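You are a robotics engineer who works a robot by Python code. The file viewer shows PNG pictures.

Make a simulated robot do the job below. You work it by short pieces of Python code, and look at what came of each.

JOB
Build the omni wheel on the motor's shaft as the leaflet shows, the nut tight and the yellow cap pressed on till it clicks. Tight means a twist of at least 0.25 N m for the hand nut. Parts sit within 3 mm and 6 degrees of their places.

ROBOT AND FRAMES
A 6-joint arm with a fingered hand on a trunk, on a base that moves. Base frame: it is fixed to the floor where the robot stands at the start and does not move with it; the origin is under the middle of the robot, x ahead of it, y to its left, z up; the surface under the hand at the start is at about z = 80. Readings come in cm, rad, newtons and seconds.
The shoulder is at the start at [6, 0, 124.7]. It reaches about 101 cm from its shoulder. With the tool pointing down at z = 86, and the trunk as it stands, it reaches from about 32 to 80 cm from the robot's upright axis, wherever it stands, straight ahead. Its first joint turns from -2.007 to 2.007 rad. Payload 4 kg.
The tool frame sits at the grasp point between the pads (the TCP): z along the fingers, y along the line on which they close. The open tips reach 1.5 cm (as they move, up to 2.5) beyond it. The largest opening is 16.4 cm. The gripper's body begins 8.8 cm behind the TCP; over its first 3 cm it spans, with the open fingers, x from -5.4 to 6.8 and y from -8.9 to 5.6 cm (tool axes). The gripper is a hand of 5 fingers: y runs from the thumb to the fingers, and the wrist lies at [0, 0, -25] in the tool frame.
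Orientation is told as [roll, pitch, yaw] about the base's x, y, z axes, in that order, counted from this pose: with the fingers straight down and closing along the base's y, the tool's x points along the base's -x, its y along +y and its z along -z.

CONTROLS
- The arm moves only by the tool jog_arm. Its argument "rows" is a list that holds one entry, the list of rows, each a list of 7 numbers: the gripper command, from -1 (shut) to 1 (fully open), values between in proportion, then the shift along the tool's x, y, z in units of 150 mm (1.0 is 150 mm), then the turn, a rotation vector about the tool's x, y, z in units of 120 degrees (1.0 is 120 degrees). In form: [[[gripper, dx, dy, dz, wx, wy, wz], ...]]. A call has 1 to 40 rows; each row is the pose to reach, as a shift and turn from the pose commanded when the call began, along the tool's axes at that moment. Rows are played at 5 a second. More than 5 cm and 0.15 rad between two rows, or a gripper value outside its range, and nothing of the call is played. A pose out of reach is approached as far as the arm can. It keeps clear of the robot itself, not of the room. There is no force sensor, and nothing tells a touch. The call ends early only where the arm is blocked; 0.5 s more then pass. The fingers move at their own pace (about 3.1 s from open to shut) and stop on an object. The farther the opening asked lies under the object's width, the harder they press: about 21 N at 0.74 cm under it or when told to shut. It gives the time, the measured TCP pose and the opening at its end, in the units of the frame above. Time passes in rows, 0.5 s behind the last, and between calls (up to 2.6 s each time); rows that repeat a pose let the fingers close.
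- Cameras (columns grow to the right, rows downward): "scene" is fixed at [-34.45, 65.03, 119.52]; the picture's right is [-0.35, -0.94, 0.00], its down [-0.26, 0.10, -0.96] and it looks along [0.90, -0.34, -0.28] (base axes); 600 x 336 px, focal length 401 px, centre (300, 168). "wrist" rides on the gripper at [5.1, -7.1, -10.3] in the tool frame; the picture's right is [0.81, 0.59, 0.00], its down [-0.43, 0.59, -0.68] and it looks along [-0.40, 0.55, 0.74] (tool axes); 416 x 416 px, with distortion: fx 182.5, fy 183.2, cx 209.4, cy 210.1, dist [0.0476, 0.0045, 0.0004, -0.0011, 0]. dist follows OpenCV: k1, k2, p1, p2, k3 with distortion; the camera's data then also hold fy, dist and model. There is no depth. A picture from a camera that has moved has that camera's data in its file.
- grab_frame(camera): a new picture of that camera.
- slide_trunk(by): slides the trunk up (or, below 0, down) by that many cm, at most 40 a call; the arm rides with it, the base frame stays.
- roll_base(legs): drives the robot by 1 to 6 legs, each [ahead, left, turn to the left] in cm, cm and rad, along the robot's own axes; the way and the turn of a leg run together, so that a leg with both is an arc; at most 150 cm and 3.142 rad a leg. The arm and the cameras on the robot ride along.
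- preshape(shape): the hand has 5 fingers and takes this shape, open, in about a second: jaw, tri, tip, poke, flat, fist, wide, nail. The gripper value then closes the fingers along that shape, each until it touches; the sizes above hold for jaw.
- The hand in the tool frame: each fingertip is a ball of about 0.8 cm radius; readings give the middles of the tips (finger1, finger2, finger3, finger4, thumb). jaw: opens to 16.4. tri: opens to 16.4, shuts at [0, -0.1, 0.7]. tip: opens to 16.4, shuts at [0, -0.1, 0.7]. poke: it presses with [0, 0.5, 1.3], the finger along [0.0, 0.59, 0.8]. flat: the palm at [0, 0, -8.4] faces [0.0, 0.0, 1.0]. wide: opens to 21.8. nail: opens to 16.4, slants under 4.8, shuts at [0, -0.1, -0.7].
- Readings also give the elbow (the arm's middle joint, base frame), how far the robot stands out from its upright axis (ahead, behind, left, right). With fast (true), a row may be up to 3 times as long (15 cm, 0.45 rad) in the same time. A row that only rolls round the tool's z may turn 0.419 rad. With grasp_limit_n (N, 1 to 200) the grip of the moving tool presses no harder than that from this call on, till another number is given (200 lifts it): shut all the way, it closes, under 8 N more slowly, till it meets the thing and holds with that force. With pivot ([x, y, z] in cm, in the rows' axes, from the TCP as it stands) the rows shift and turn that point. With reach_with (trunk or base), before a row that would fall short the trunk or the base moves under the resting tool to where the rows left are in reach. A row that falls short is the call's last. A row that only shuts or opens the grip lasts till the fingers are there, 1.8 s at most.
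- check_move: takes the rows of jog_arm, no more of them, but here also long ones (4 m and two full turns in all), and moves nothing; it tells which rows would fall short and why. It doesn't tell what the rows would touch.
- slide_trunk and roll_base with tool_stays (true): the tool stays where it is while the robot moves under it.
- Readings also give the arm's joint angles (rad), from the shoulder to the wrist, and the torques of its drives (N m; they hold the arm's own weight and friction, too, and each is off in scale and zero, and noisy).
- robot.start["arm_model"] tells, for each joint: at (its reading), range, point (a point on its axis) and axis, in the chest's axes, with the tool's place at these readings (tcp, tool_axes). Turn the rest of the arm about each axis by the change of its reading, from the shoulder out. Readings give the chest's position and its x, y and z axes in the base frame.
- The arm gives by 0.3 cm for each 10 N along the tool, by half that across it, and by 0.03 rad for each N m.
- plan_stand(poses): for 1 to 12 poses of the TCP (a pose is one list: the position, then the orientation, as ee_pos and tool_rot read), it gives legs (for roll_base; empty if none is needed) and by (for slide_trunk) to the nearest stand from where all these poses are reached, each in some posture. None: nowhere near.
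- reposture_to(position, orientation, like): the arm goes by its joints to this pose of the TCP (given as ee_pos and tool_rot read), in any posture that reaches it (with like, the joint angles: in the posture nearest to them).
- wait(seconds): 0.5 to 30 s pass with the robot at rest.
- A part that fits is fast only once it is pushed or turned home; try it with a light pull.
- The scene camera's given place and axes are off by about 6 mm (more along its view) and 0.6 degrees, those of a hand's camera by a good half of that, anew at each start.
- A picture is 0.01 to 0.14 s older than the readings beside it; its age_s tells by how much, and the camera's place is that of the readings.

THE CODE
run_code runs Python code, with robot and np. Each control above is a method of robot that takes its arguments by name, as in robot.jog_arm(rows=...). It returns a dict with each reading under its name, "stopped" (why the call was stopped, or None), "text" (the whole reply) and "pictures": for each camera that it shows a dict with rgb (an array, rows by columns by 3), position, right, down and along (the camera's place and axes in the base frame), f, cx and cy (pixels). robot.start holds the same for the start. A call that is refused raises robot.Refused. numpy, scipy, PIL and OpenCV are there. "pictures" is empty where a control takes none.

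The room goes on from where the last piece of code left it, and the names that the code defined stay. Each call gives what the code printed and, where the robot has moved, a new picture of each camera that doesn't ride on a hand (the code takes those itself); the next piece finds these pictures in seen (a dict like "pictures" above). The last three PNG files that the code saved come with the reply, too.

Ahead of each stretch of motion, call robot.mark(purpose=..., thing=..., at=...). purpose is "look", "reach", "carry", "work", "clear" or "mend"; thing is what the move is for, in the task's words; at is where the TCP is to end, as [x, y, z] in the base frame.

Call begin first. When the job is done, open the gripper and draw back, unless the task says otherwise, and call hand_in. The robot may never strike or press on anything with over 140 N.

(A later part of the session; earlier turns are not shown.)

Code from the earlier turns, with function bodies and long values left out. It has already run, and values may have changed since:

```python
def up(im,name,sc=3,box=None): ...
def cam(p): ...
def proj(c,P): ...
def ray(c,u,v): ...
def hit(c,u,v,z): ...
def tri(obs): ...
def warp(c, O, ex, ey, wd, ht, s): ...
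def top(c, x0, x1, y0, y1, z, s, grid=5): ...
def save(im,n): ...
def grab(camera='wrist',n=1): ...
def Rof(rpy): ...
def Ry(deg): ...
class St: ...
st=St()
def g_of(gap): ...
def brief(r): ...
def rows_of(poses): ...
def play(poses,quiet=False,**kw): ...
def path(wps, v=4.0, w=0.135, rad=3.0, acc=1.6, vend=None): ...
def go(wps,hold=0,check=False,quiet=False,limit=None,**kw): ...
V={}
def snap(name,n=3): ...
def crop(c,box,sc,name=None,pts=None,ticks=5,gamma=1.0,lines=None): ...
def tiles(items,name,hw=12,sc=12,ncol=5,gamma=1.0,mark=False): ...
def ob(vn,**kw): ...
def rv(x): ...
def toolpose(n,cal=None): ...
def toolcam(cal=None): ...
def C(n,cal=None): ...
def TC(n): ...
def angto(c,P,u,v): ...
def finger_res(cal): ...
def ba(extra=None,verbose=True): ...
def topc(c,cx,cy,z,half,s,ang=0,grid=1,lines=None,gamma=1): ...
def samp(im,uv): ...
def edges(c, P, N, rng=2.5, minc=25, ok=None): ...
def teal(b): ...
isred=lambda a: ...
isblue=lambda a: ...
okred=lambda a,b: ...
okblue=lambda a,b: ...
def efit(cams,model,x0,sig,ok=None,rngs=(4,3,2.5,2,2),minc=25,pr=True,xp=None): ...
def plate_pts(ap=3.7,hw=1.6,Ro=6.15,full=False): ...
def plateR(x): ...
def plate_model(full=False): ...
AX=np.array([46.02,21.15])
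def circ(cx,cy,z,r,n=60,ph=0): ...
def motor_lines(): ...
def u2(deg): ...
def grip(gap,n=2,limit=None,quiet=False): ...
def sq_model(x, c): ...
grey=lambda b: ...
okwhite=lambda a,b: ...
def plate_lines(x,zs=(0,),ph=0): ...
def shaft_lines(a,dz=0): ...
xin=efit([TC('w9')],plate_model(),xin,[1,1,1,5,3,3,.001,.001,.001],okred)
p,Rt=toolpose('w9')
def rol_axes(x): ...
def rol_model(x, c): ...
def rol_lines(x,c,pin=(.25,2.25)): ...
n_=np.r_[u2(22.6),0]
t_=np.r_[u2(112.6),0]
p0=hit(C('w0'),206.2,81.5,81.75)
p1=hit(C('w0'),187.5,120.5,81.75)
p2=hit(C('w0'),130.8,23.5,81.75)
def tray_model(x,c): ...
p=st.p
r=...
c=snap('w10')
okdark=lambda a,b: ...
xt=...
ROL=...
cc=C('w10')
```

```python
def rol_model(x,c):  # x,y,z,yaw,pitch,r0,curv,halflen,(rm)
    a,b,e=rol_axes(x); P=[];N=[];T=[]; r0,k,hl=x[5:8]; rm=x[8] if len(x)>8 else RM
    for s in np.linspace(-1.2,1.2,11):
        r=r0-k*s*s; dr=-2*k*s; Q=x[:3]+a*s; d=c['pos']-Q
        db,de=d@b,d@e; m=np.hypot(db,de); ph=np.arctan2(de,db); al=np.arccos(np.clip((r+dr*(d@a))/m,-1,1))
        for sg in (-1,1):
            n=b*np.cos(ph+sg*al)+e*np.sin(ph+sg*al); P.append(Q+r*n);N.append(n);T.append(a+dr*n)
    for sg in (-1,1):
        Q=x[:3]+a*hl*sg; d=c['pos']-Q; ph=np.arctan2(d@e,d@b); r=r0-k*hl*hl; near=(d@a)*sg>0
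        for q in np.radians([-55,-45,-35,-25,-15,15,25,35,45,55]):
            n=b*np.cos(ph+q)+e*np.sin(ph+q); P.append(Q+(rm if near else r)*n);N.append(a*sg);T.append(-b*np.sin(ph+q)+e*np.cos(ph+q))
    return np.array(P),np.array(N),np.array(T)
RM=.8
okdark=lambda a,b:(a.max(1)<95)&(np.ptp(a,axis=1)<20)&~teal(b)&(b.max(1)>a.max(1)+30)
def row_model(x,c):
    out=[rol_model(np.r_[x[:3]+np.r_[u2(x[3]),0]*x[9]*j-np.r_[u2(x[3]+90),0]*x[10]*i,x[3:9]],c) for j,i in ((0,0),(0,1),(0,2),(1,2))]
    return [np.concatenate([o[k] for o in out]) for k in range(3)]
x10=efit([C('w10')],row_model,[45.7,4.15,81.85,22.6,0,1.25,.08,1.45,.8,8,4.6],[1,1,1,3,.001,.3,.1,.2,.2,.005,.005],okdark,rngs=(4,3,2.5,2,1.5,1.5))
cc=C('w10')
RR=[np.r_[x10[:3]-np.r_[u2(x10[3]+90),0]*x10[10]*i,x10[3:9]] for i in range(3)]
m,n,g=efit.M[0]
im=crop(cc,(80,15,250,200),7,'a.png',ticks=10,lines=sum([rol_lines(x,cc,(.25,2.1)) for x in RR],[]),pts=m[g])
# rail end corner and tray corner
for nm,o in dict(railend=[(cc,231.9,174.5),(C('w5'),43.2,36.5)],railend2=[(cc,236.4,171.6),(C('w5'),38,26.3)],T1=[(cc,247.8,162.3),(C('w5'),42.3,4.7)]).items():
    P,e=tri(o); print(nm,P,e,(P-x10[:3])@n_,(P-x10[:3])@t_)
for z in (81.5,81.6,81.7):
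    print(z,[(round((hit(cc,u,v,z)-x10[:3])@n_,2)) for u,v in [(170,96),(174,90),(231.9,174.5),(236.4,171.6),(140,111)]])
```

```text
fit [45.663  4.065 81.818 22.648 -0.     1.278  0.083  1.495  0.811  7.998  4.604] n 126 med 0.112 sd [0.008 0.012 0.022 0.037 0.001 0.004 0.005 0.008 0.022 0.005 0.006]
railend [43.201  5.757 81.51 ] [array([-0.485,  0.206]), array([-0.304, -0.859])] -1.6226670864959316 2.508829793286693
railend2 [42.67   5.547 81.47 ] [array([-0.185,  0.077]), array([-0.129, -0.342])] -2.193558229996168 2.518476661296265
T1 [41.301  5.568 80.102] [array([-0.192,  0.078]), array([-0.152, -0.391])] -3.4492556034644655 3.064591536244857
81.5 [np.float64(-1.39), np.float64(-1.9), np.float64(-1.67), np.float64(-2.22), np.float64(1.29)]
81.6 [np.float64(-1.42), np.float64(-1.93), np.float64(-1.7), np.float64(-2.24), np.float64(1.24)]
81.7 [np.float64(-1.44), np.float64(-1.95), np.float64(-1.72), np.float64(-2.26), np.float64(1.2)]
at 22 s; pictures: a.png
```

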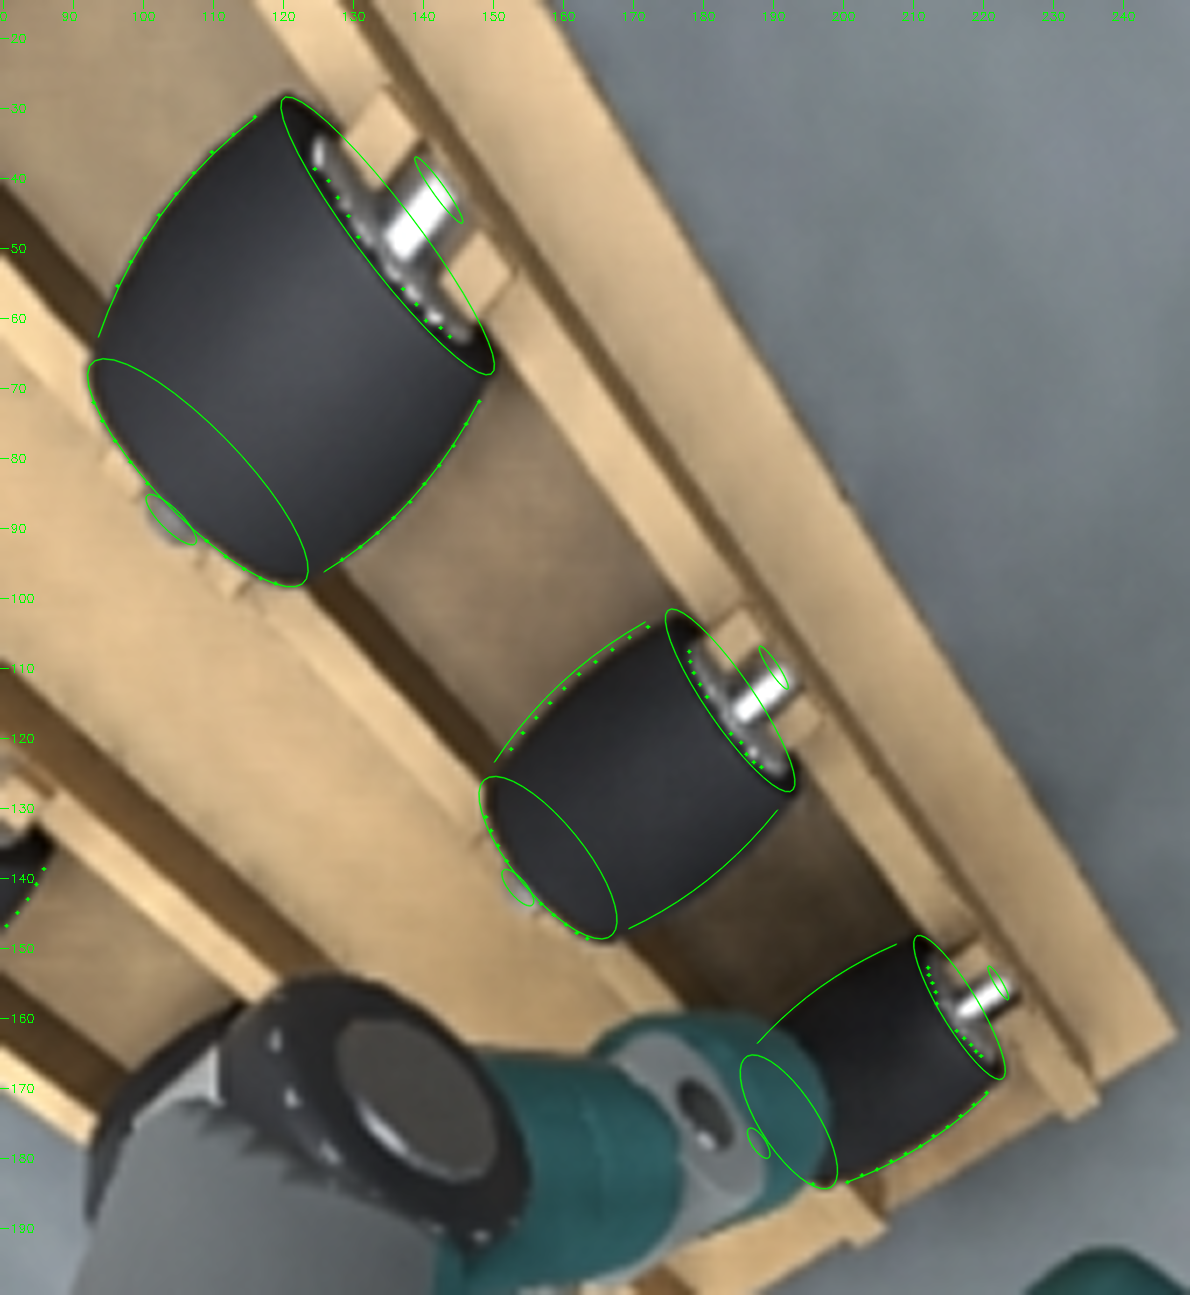

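```python
RD=[1.27,.083,1.48,.81]
def tyaw(Rt): return np.degrees(np.arctan2(-Rt[1,0],-Rt[0,0]))
def wrap(a,m=360): return (a+m/2)%m-m/2
p,Rt=toolpose('w10'); print(p,tyaw(Rt))
yaw=st.yaw+wrap(x10[3]-tyaw(Rt),180)
t=st.p+(np.r_[x10[:2]+.17*u2(yaw+90),x10[2]+1.12]-p); print(t,yaw)
r=go([(t[0],t[1],85.5,yaw,3.3),(t[0],t[1],t[2],yaw,3.3)],v=1.5,acc=.8,vend=.4,rad=1)
print(r['fingertips'])
c=snap('w11')
def fit_rol(n,x0,sig=(.3,.3,.3,3,3),**kw):
    return efit([TC(n)],rol_model,np.r_[x0[:5],RD],list(sig)+[.001]*4,okdark,**{**dict(rngs=(4,3,2.5,2,2)),**kw})
xr=fit_rol('w11',[0,-.17,1.12,0,0])
m,n,g=efit.M[0]
crop(c,(140,140,290,270),8,'a.png',ticks=10,lines=rol_lines(xr,TC('w11'),(.25,2.15)),pts=m[g],gamma=.7)
```

```text
[45.451  4.072 87.449] 22.815452004531007
[45.748  4.35  82.989] 22.33267191404653
t 23.7 stop None pos [45.45, 4.19, 83.2] err [-0.298 -0.16   0.211] rot [0.0, 0.005, 0.388] drot [-0.002  0.005 -0.002] gap 3.28 q [-0.105, 0.778, 0.0, 2.155, 0.002, 0.208, -1.855] tq [0.09, -15.83, 0.13, -3.88, -0.08, 0.03, -0.03]
[[11.19, -3.59, -1.13], [1.38, 1.9, 0.54], [-1.46, 1.87, 0.56], [-11.12, -3.54, -0.99], [0.01, -2.46, 0.66]]
fit [-0.076 -0.237  1.286  0.009  1.228  1.27   0.083  1.48   0.81 ] n 29 med 0.163 sd [0.07  0.071 0.099 1.014 1.428 0.001 0.001 0.001 0.001]
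at 24 s; pictures: scene, a.png
```

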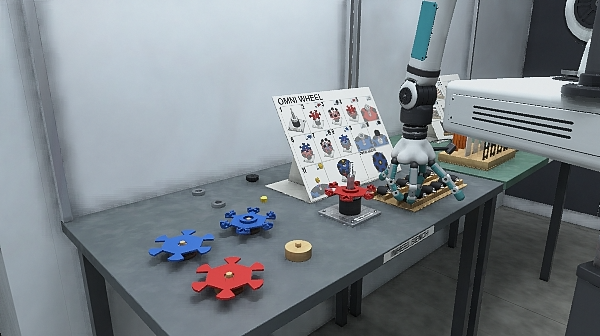

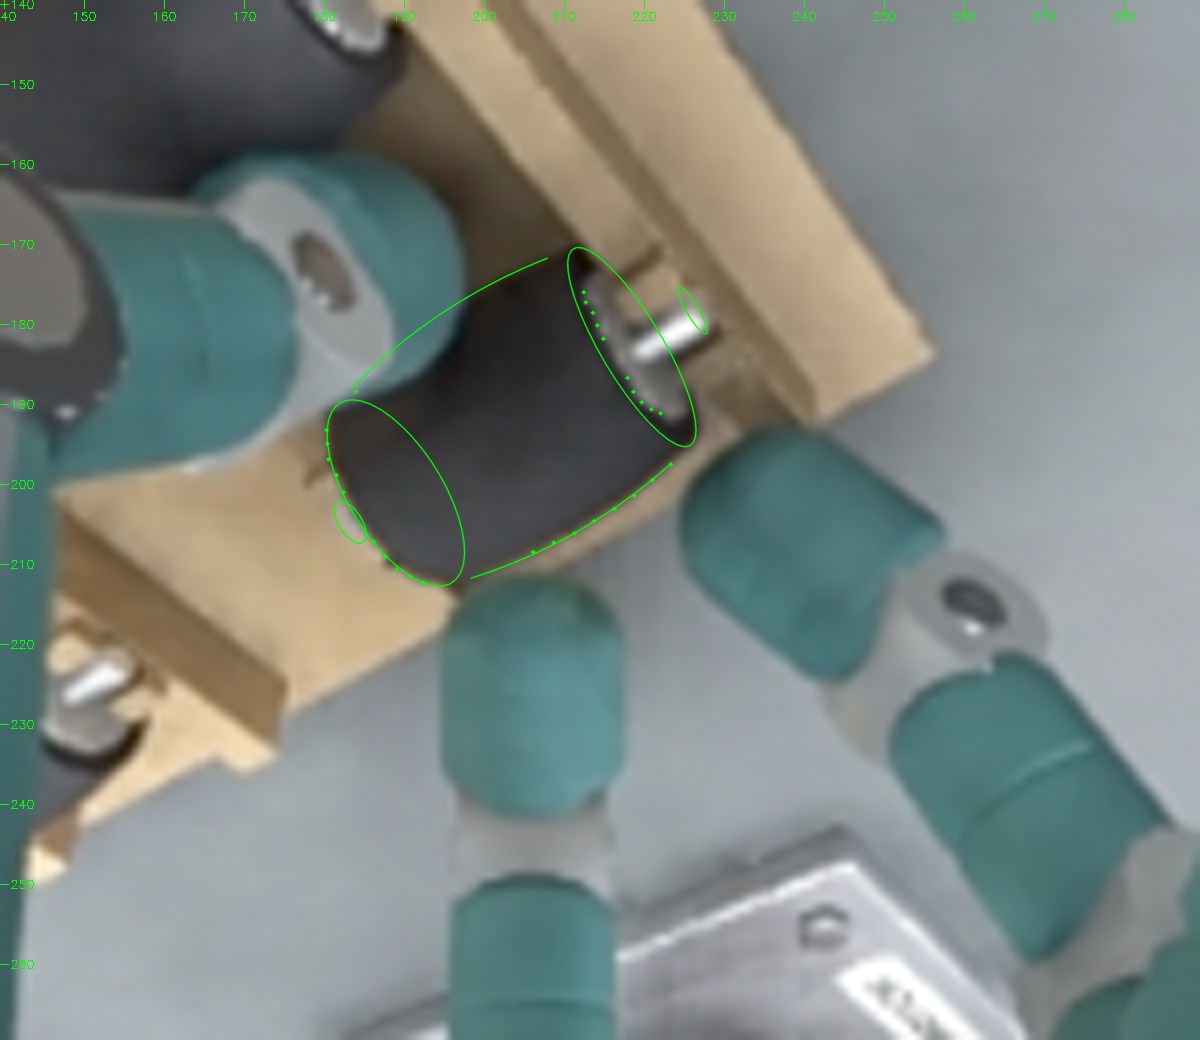

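```python
def row_model2(x,c):
    out=[rol_model(np.r_[x[:3]-np.r_[u2(x[3]+90),0]*x[9]*i,x[3:9]],c) for i in (0,1,2)]
    return [np.concatenate([o[k] for o in out]) for k in range(3)]
x11=efit([C('w11')],row_model2,[45.66,4.07,81.82,22.6,0,*RD,4.6],[1,1,1,3,.001,.3,.1,.2,.2,.001],okdark,rngs=(5,4,3,2.5,2,1.5))
p,Rt=toolpose('w11'); print(p,Rt.T@(x11[:3]-p))
m,n,g=efit.M[0]
crop(C('w11'),(0,0,300,300),4,'a.png',ticks=20,lines=sum([rol_lines(np.r_[x11[:3]-np.r_[u2(x11[3]+90),0]*4.6*i,x11[3:9]],C('w11'),(.25,2.15)) for i in range(3)],[]),pts=m[g],gamma=.8)
tc=TC('w11'); L=[]
for tip in np.array(st.r['fingertips'])[[1,2,4]]:
    d=tip-tc['pos']; d/=np.linalg.norm(d); a=np.cross(d,[0,0,1]); a/=np.linalg.norm(a); b=np.cross(d,a); q=np.linspace(0,6.3,40)[:,None]
    L.append(proj(tc,tip+.8*(np.cos(q)*a+np.sin(q)*b)))
crop(c,(140,140,290,270),8,'b.png',ticks=10,lines=L,gamma=.7)
V['s11']=grab('scene',3); crop(C('s11'),(370,140,480,220),10,'c.png')
```

```text
fit [45.529  4.153 82.072 22.499  0.     1.259  0.079  1.468  0.786  4.6  ] n 79 med 0.171 sd [0.013 0.005 0.016 0.073 0.001 0.003 0.004 0.013 0.042 0.001]
[45.455  4.307 83.217] [-0.013 -0.17   1.144]
at 24 s; pictures: a.png, b.png, c.png
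```

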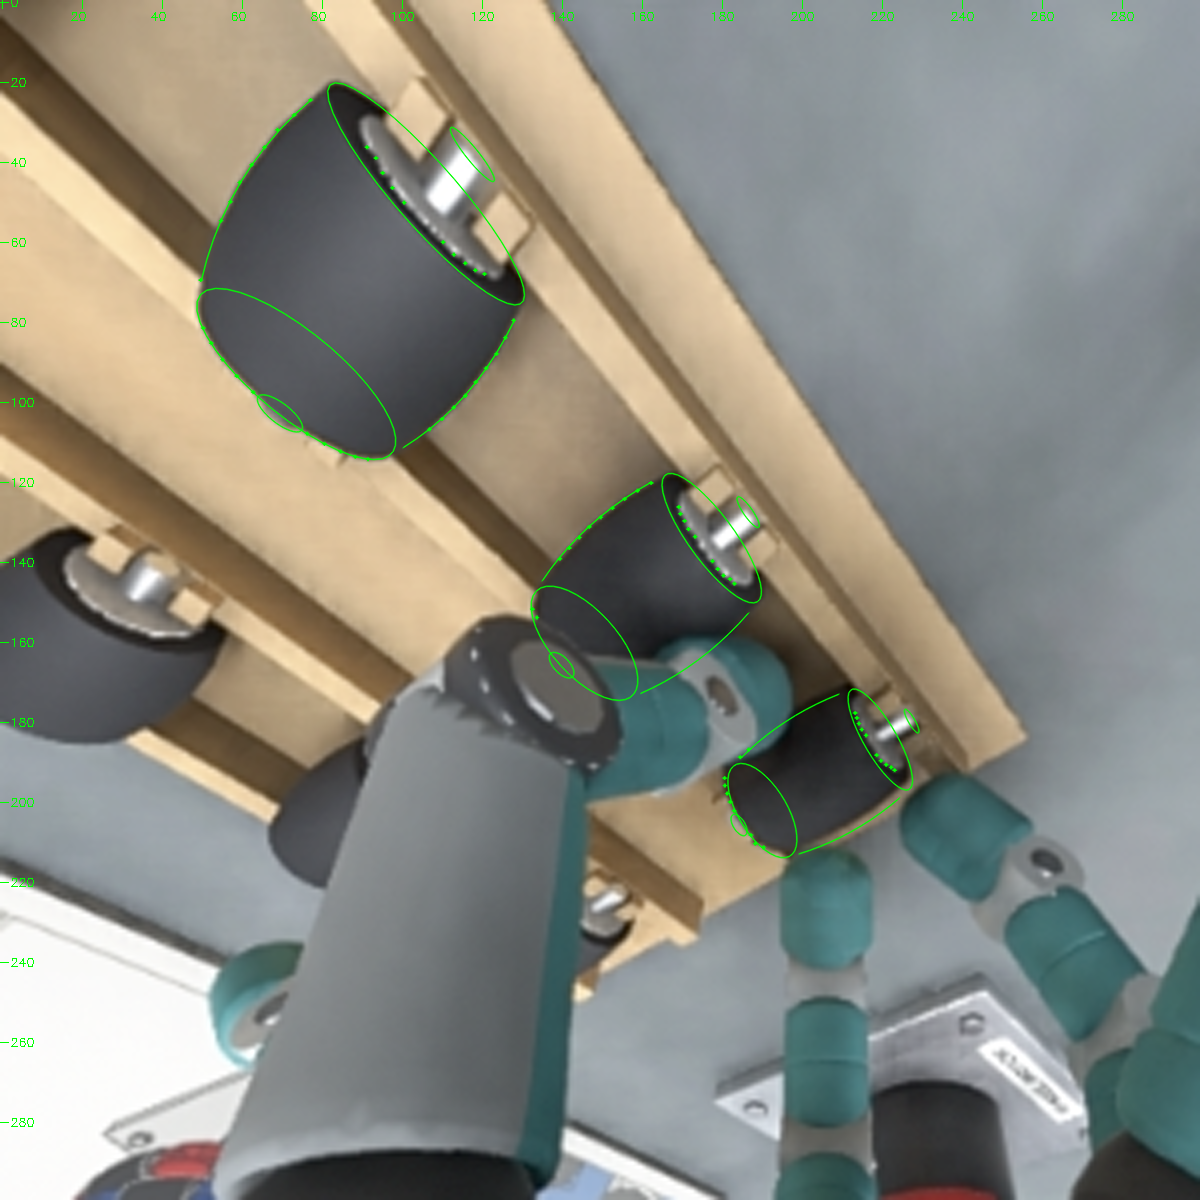

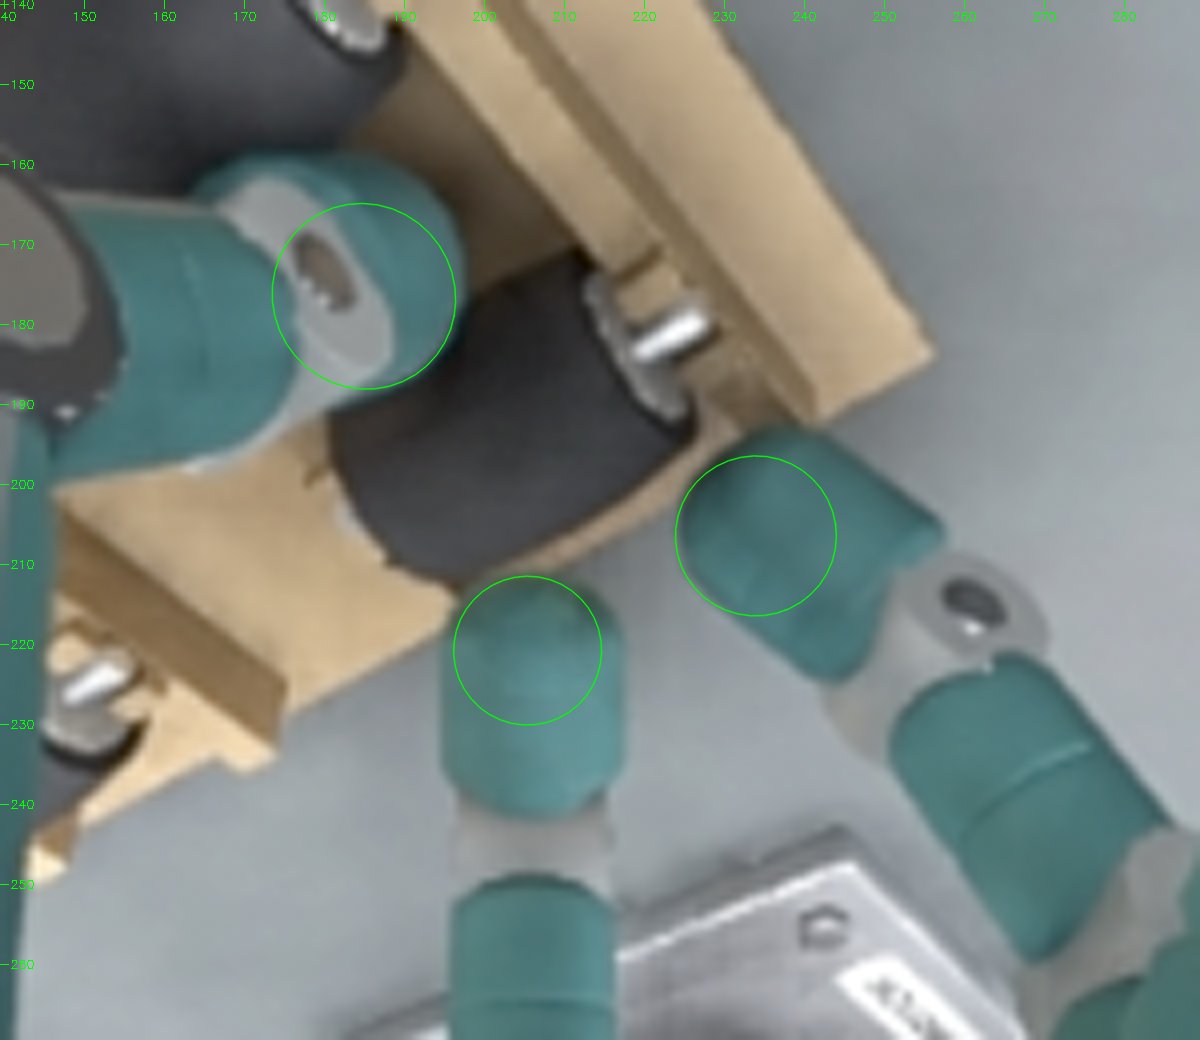

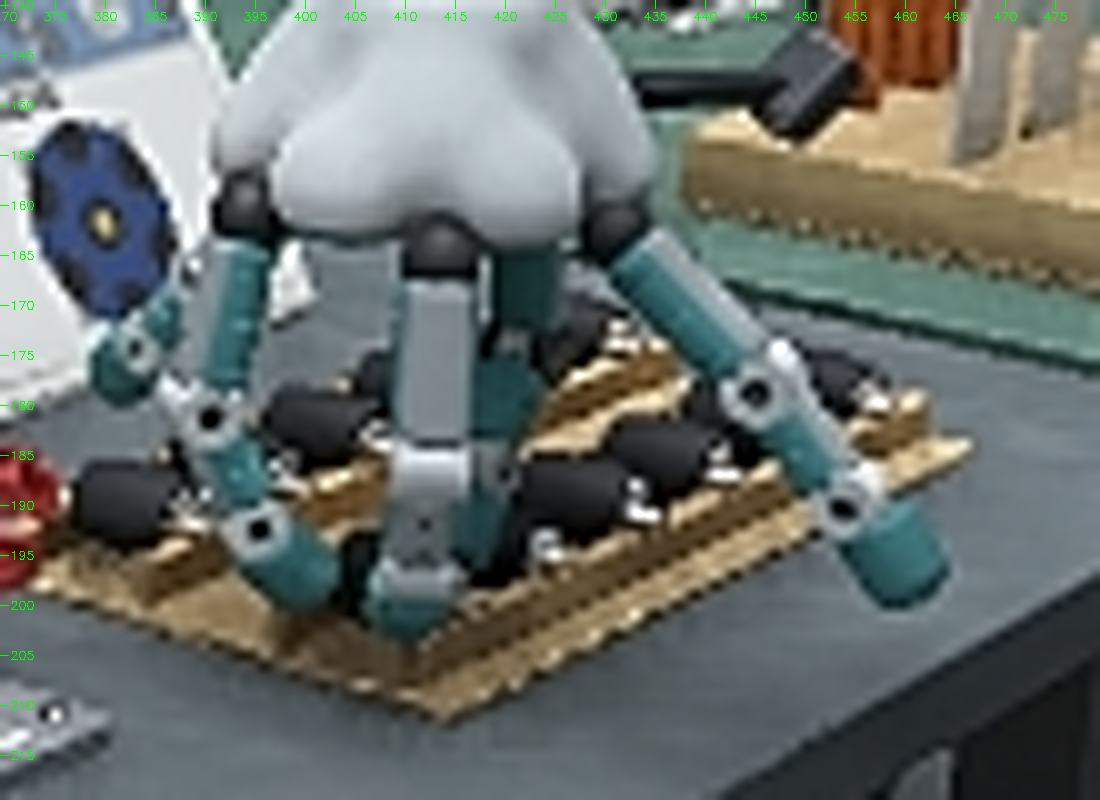

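```python
r=grip(1.9,2,6); print(r['fingertips'])
c=snap('w12')
xr=fit_rol('w12',[0,-.2,1.2,0,0])
m,n,g=efit.M[0]
crop(c,(140,140,290,270),8,'a.png',ticks=10,lines=rol_lines(xr,TC('w12'),(.25,2.15)),pts=m[g],gamma=.7)
up(c['rgb'],'b.png',2.5)
```

```text
t 25.0 stop None pos [45.46, 4.28, 83.13] err [-0.288 -0.07   0.141] rot [-0.001, 0.005, 0.388] drot [-0.003  0.004 -0.002] gap 2.4 q [-0.106, 0.782, 0.0, 2.155, -0.005, 0.206, -1.847] tq [0.6, -17.96, 0.09, -4.19, -0.12, 0.11, -0.06]
[[10.24, -3.33, -0.3], [1.09, 1.64, 0.63], [-1.22, 1.64, 0.71], [-10.0, -3.15, 0.04], [-0.02, -1.89, 0.63]]
fit [-0.059 -0.158  1.18   0.759  0.588  1.27   0.083  1.48   0.81 ] n 20 med 0.165 sd [0.078 0.081 0.113 1.106 1.566 0.001 0.001 0.001 0.001]
at 25 s; pictures: scene, a.png, b.png
```

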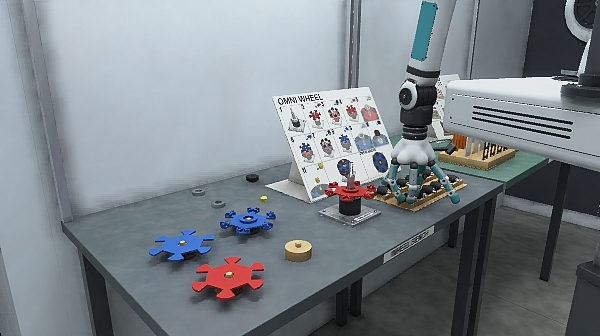

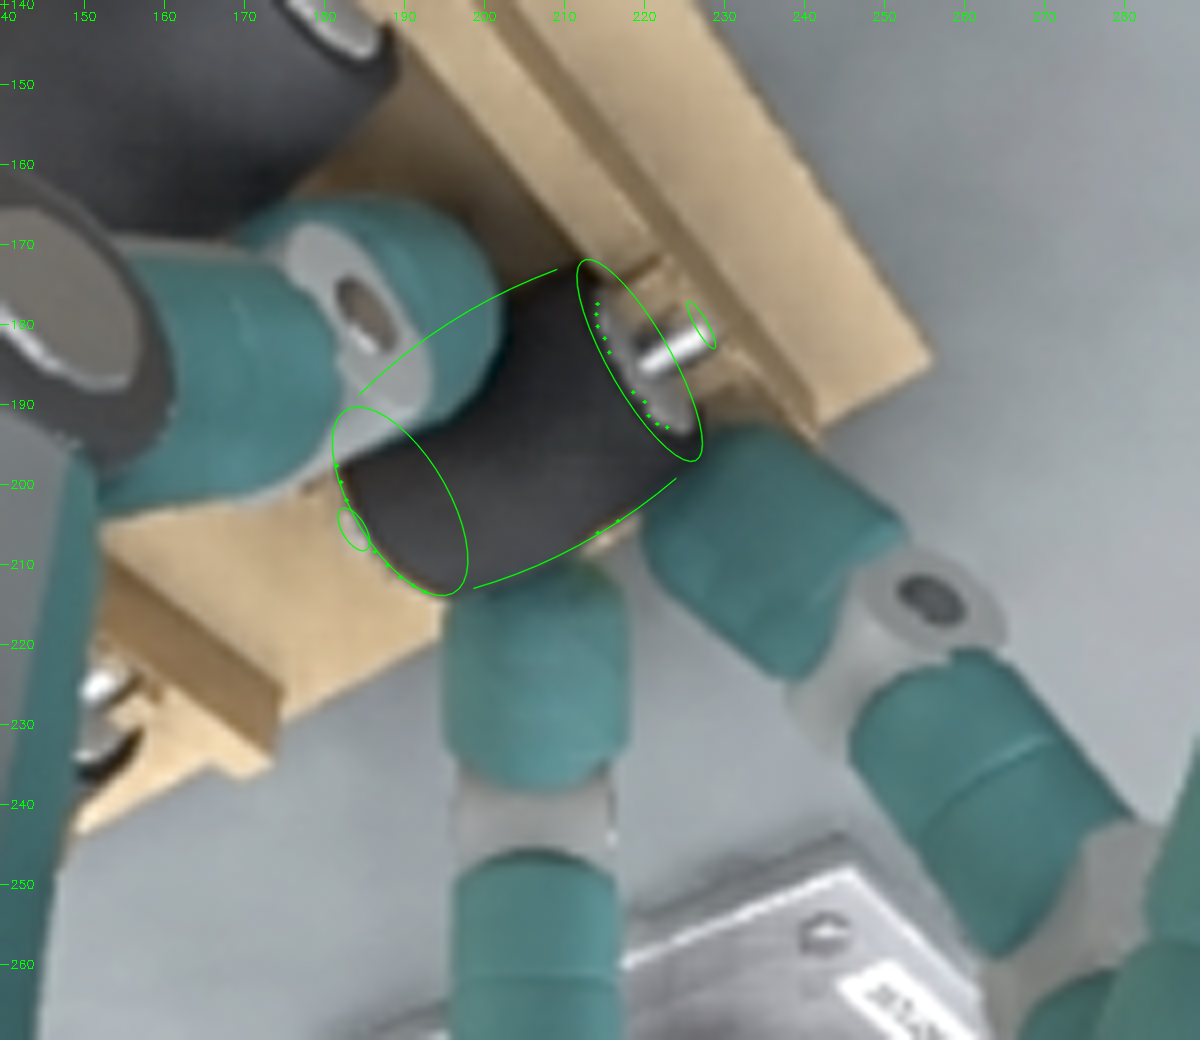

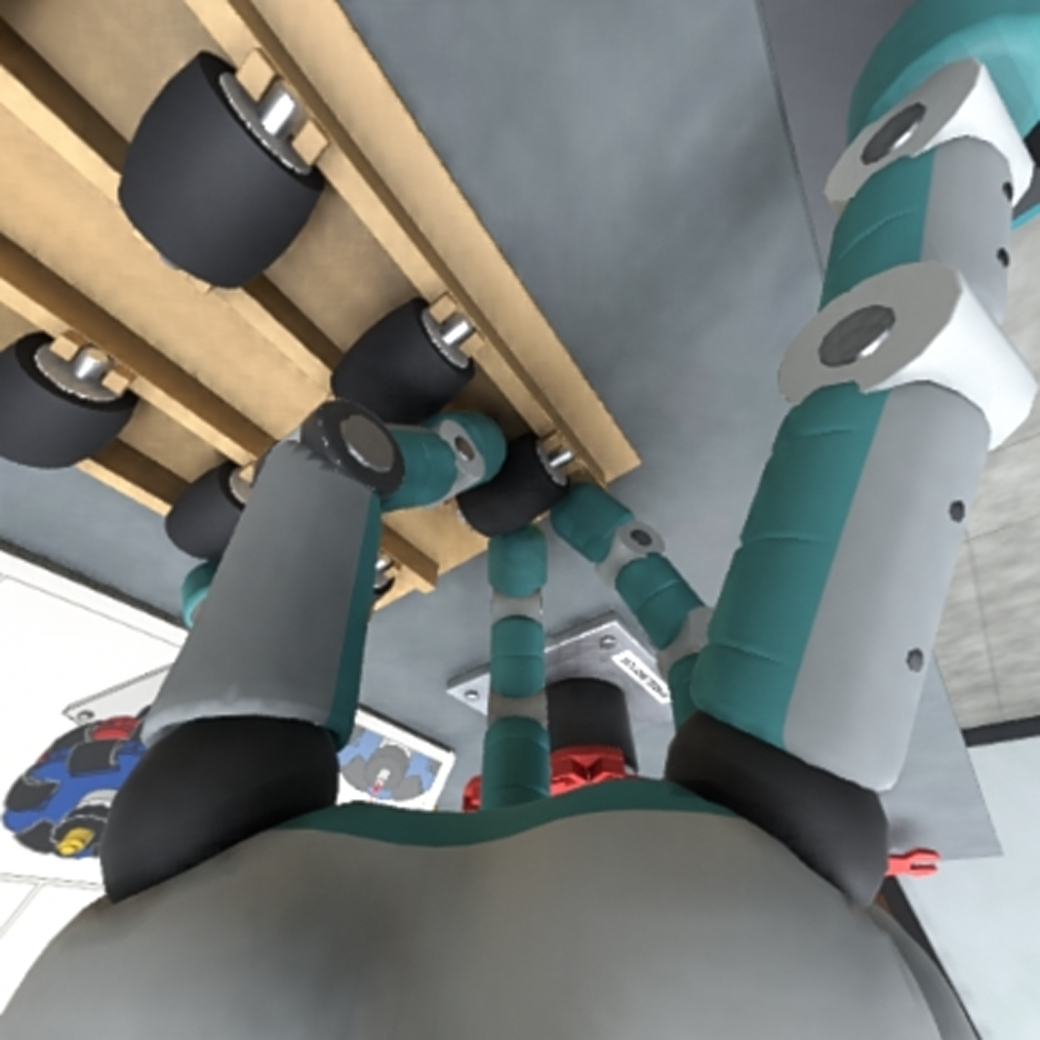

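```python
c=snap('w12b'); up(c['rgb'],'b.png',2)
AX=np.array([46.1,21.2]); OFF=np.array([.15,.09,0]); RC=5.2
def seat_tcp(phi,z): return np.r_[AX+(RC-.15)*u2(phi),z]+OFF
phi=-67.15; t=seat_tcp(phi,89.6); yaw=phi+90-.2
robot.mark(purpose='carry',thing='roller 1',at=[t[0],t[1],87.7])
p=st.p
r=go([(p[0],p[1],87,st.yaw,1.9),(47,9,90.5,yaw,1.9),(t[0],t[1],90.5,yaw,1.9),(t[0],t[1],89.6,yaw,1.9)],rad=[2,3,.8],v=3,acc=.8,vend=.6)
print(r['fingertips'])
c=snap('w13'); up(c['rgb'],'a.png',3)
```

```text
t 27.5 stop None pos [48.07, 16.41, 89.64] err [-0.141 -0.226  0.04 ] rot [-0.002, 0.001, 0.396] drot [-0.002  0.     0.001] gap 2.4 q [-0.372, 0.665, 0.0, 2.051, 0.0, 0.424, -1.595] tq [0.41, -19.16, 0.18, -6.49, -0.01, 0.0, -0.08]
[[9.63, -3.15, 0.11], [1.23, 1.54, 0.66], [-1.22, 1.64, 0.71], [-10.01, -3.34, -0.05], [-0.02, -1.89, 0.63]]
at 28 s; pictures: scene, b.png, a.png
```

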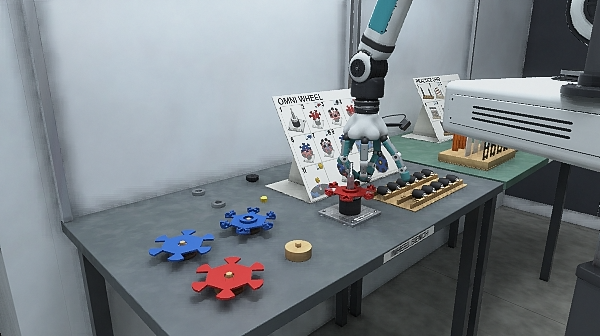

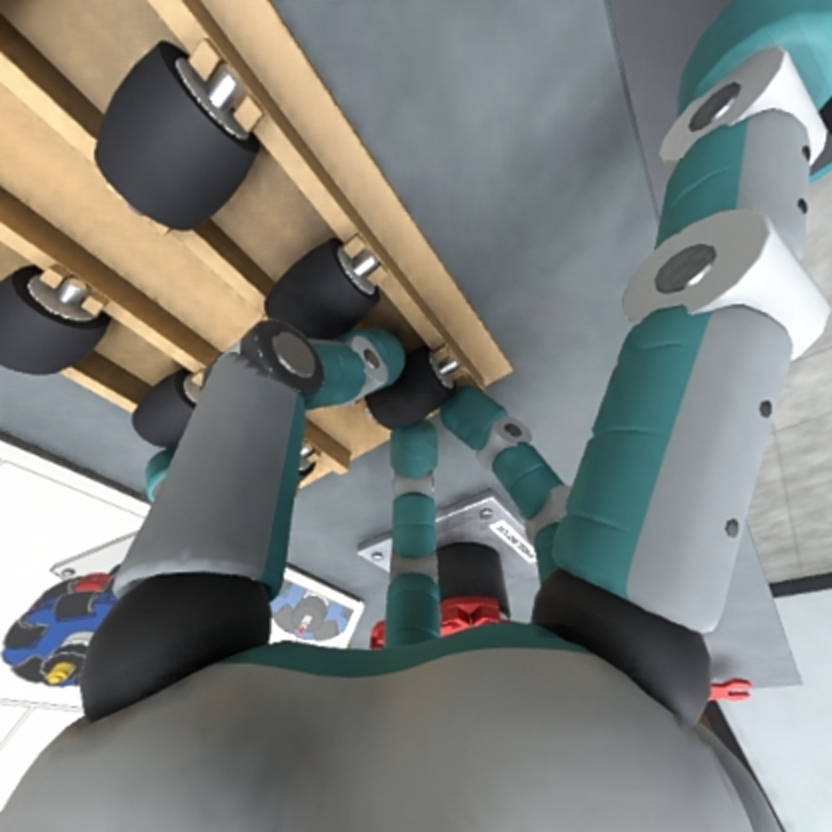

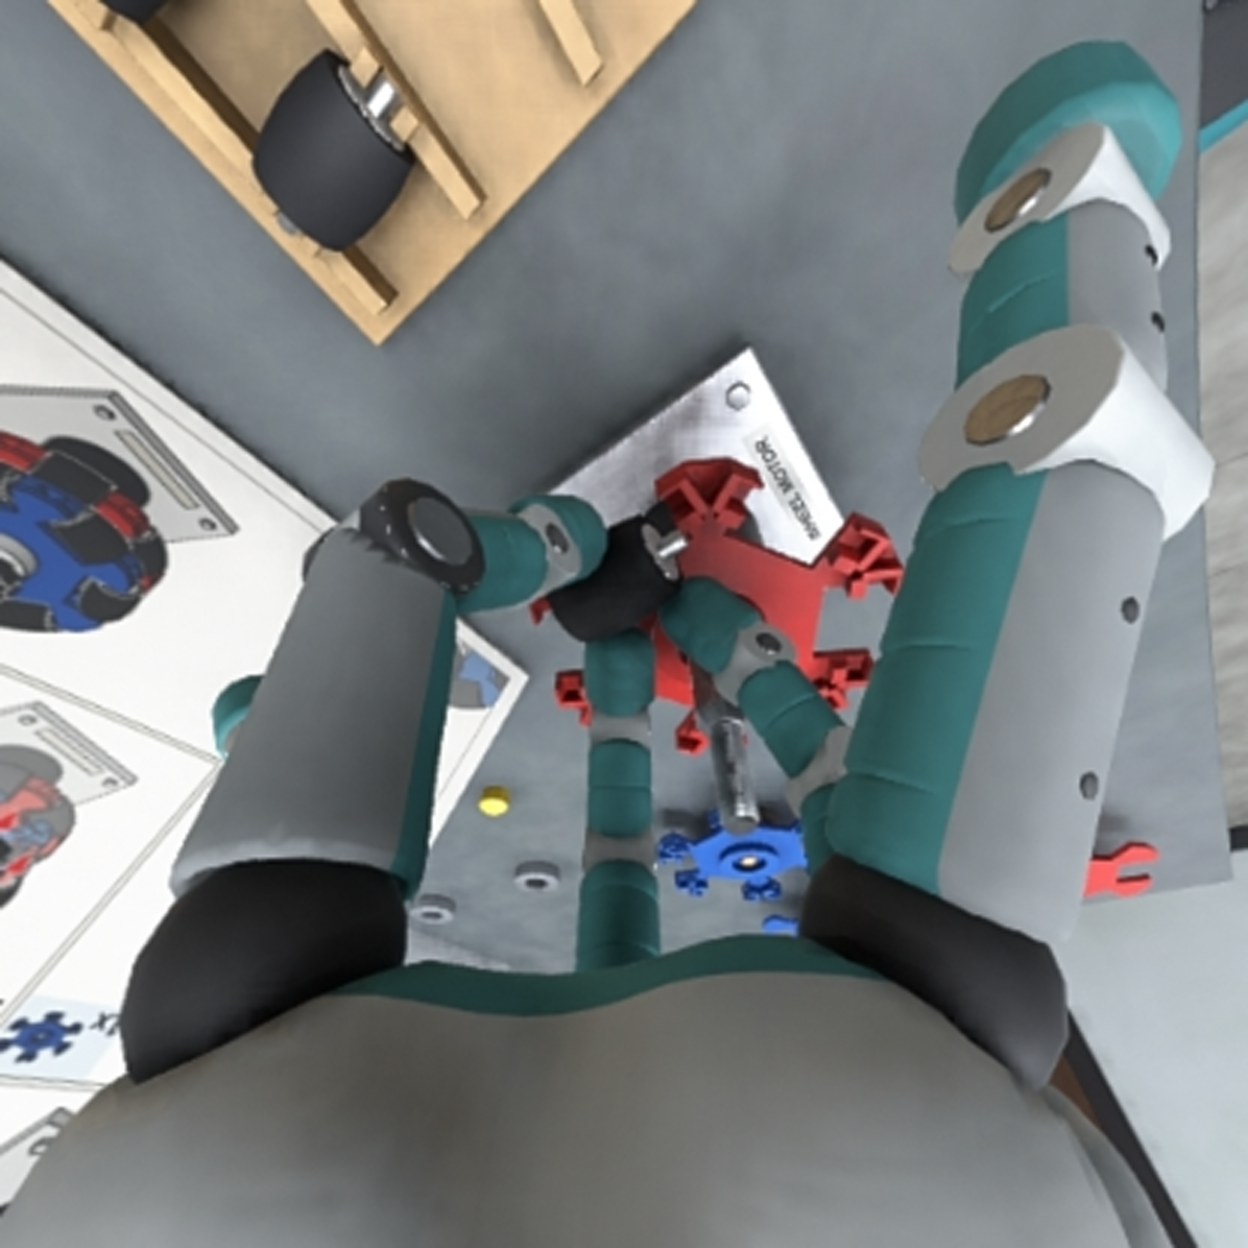

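```python
x4=efit([TC('w4')],plate_model(),[0,-1.59,.42,0,0,0,3.71,1.6,6.25],[1,1,1,5,.3,.3,.001,.001,.001],okred)
def plate_top(n,x,dz,half=7,s=80,gamma=.8,ang=0,ctr=(0,0),grid=.5):
    # view in plate coordinates; tool z points down, so dz above the plate is -z
    c=TC(n); R=plateR(x)@np.diag([1,-1,-1]); c=dict(c); c['pos']=R.T@(c['pos']-x[:3]); c['R']=c['R']@R
    return c
cp=plate_top('w4',x4,0); print(cp['pos'])
ims=[]
for z in (0,.6,.7):
    ims.append(np.hstack([topc(cp,*(5.0*u2(a)),z,2.8,75,a,grid=.5,gamma=.7) for a in (30,-30,90)]))
save(np.vstack(ims),'a.png')
crop(V['w4'],(135,70,290,175),9,'b.png',ticks=10,gamma=.8)
crop(V['w13'],(170,140,310,260),9,'c.png',ticks=10,gamma=.7)
```

```text
fit [ 0.004 -1.594  0.417 -0.032 -0.483 -0.217  3.71   1.6    6.25 ] n 77 med 0.078 sd [0.006 0.008 0.013 0.088 0.161 0.154 0.001 0.001 0.001]
[ 5.456  5.457 10.91 ]
at 28 s; pictures: a.png, b.png, c.png
```

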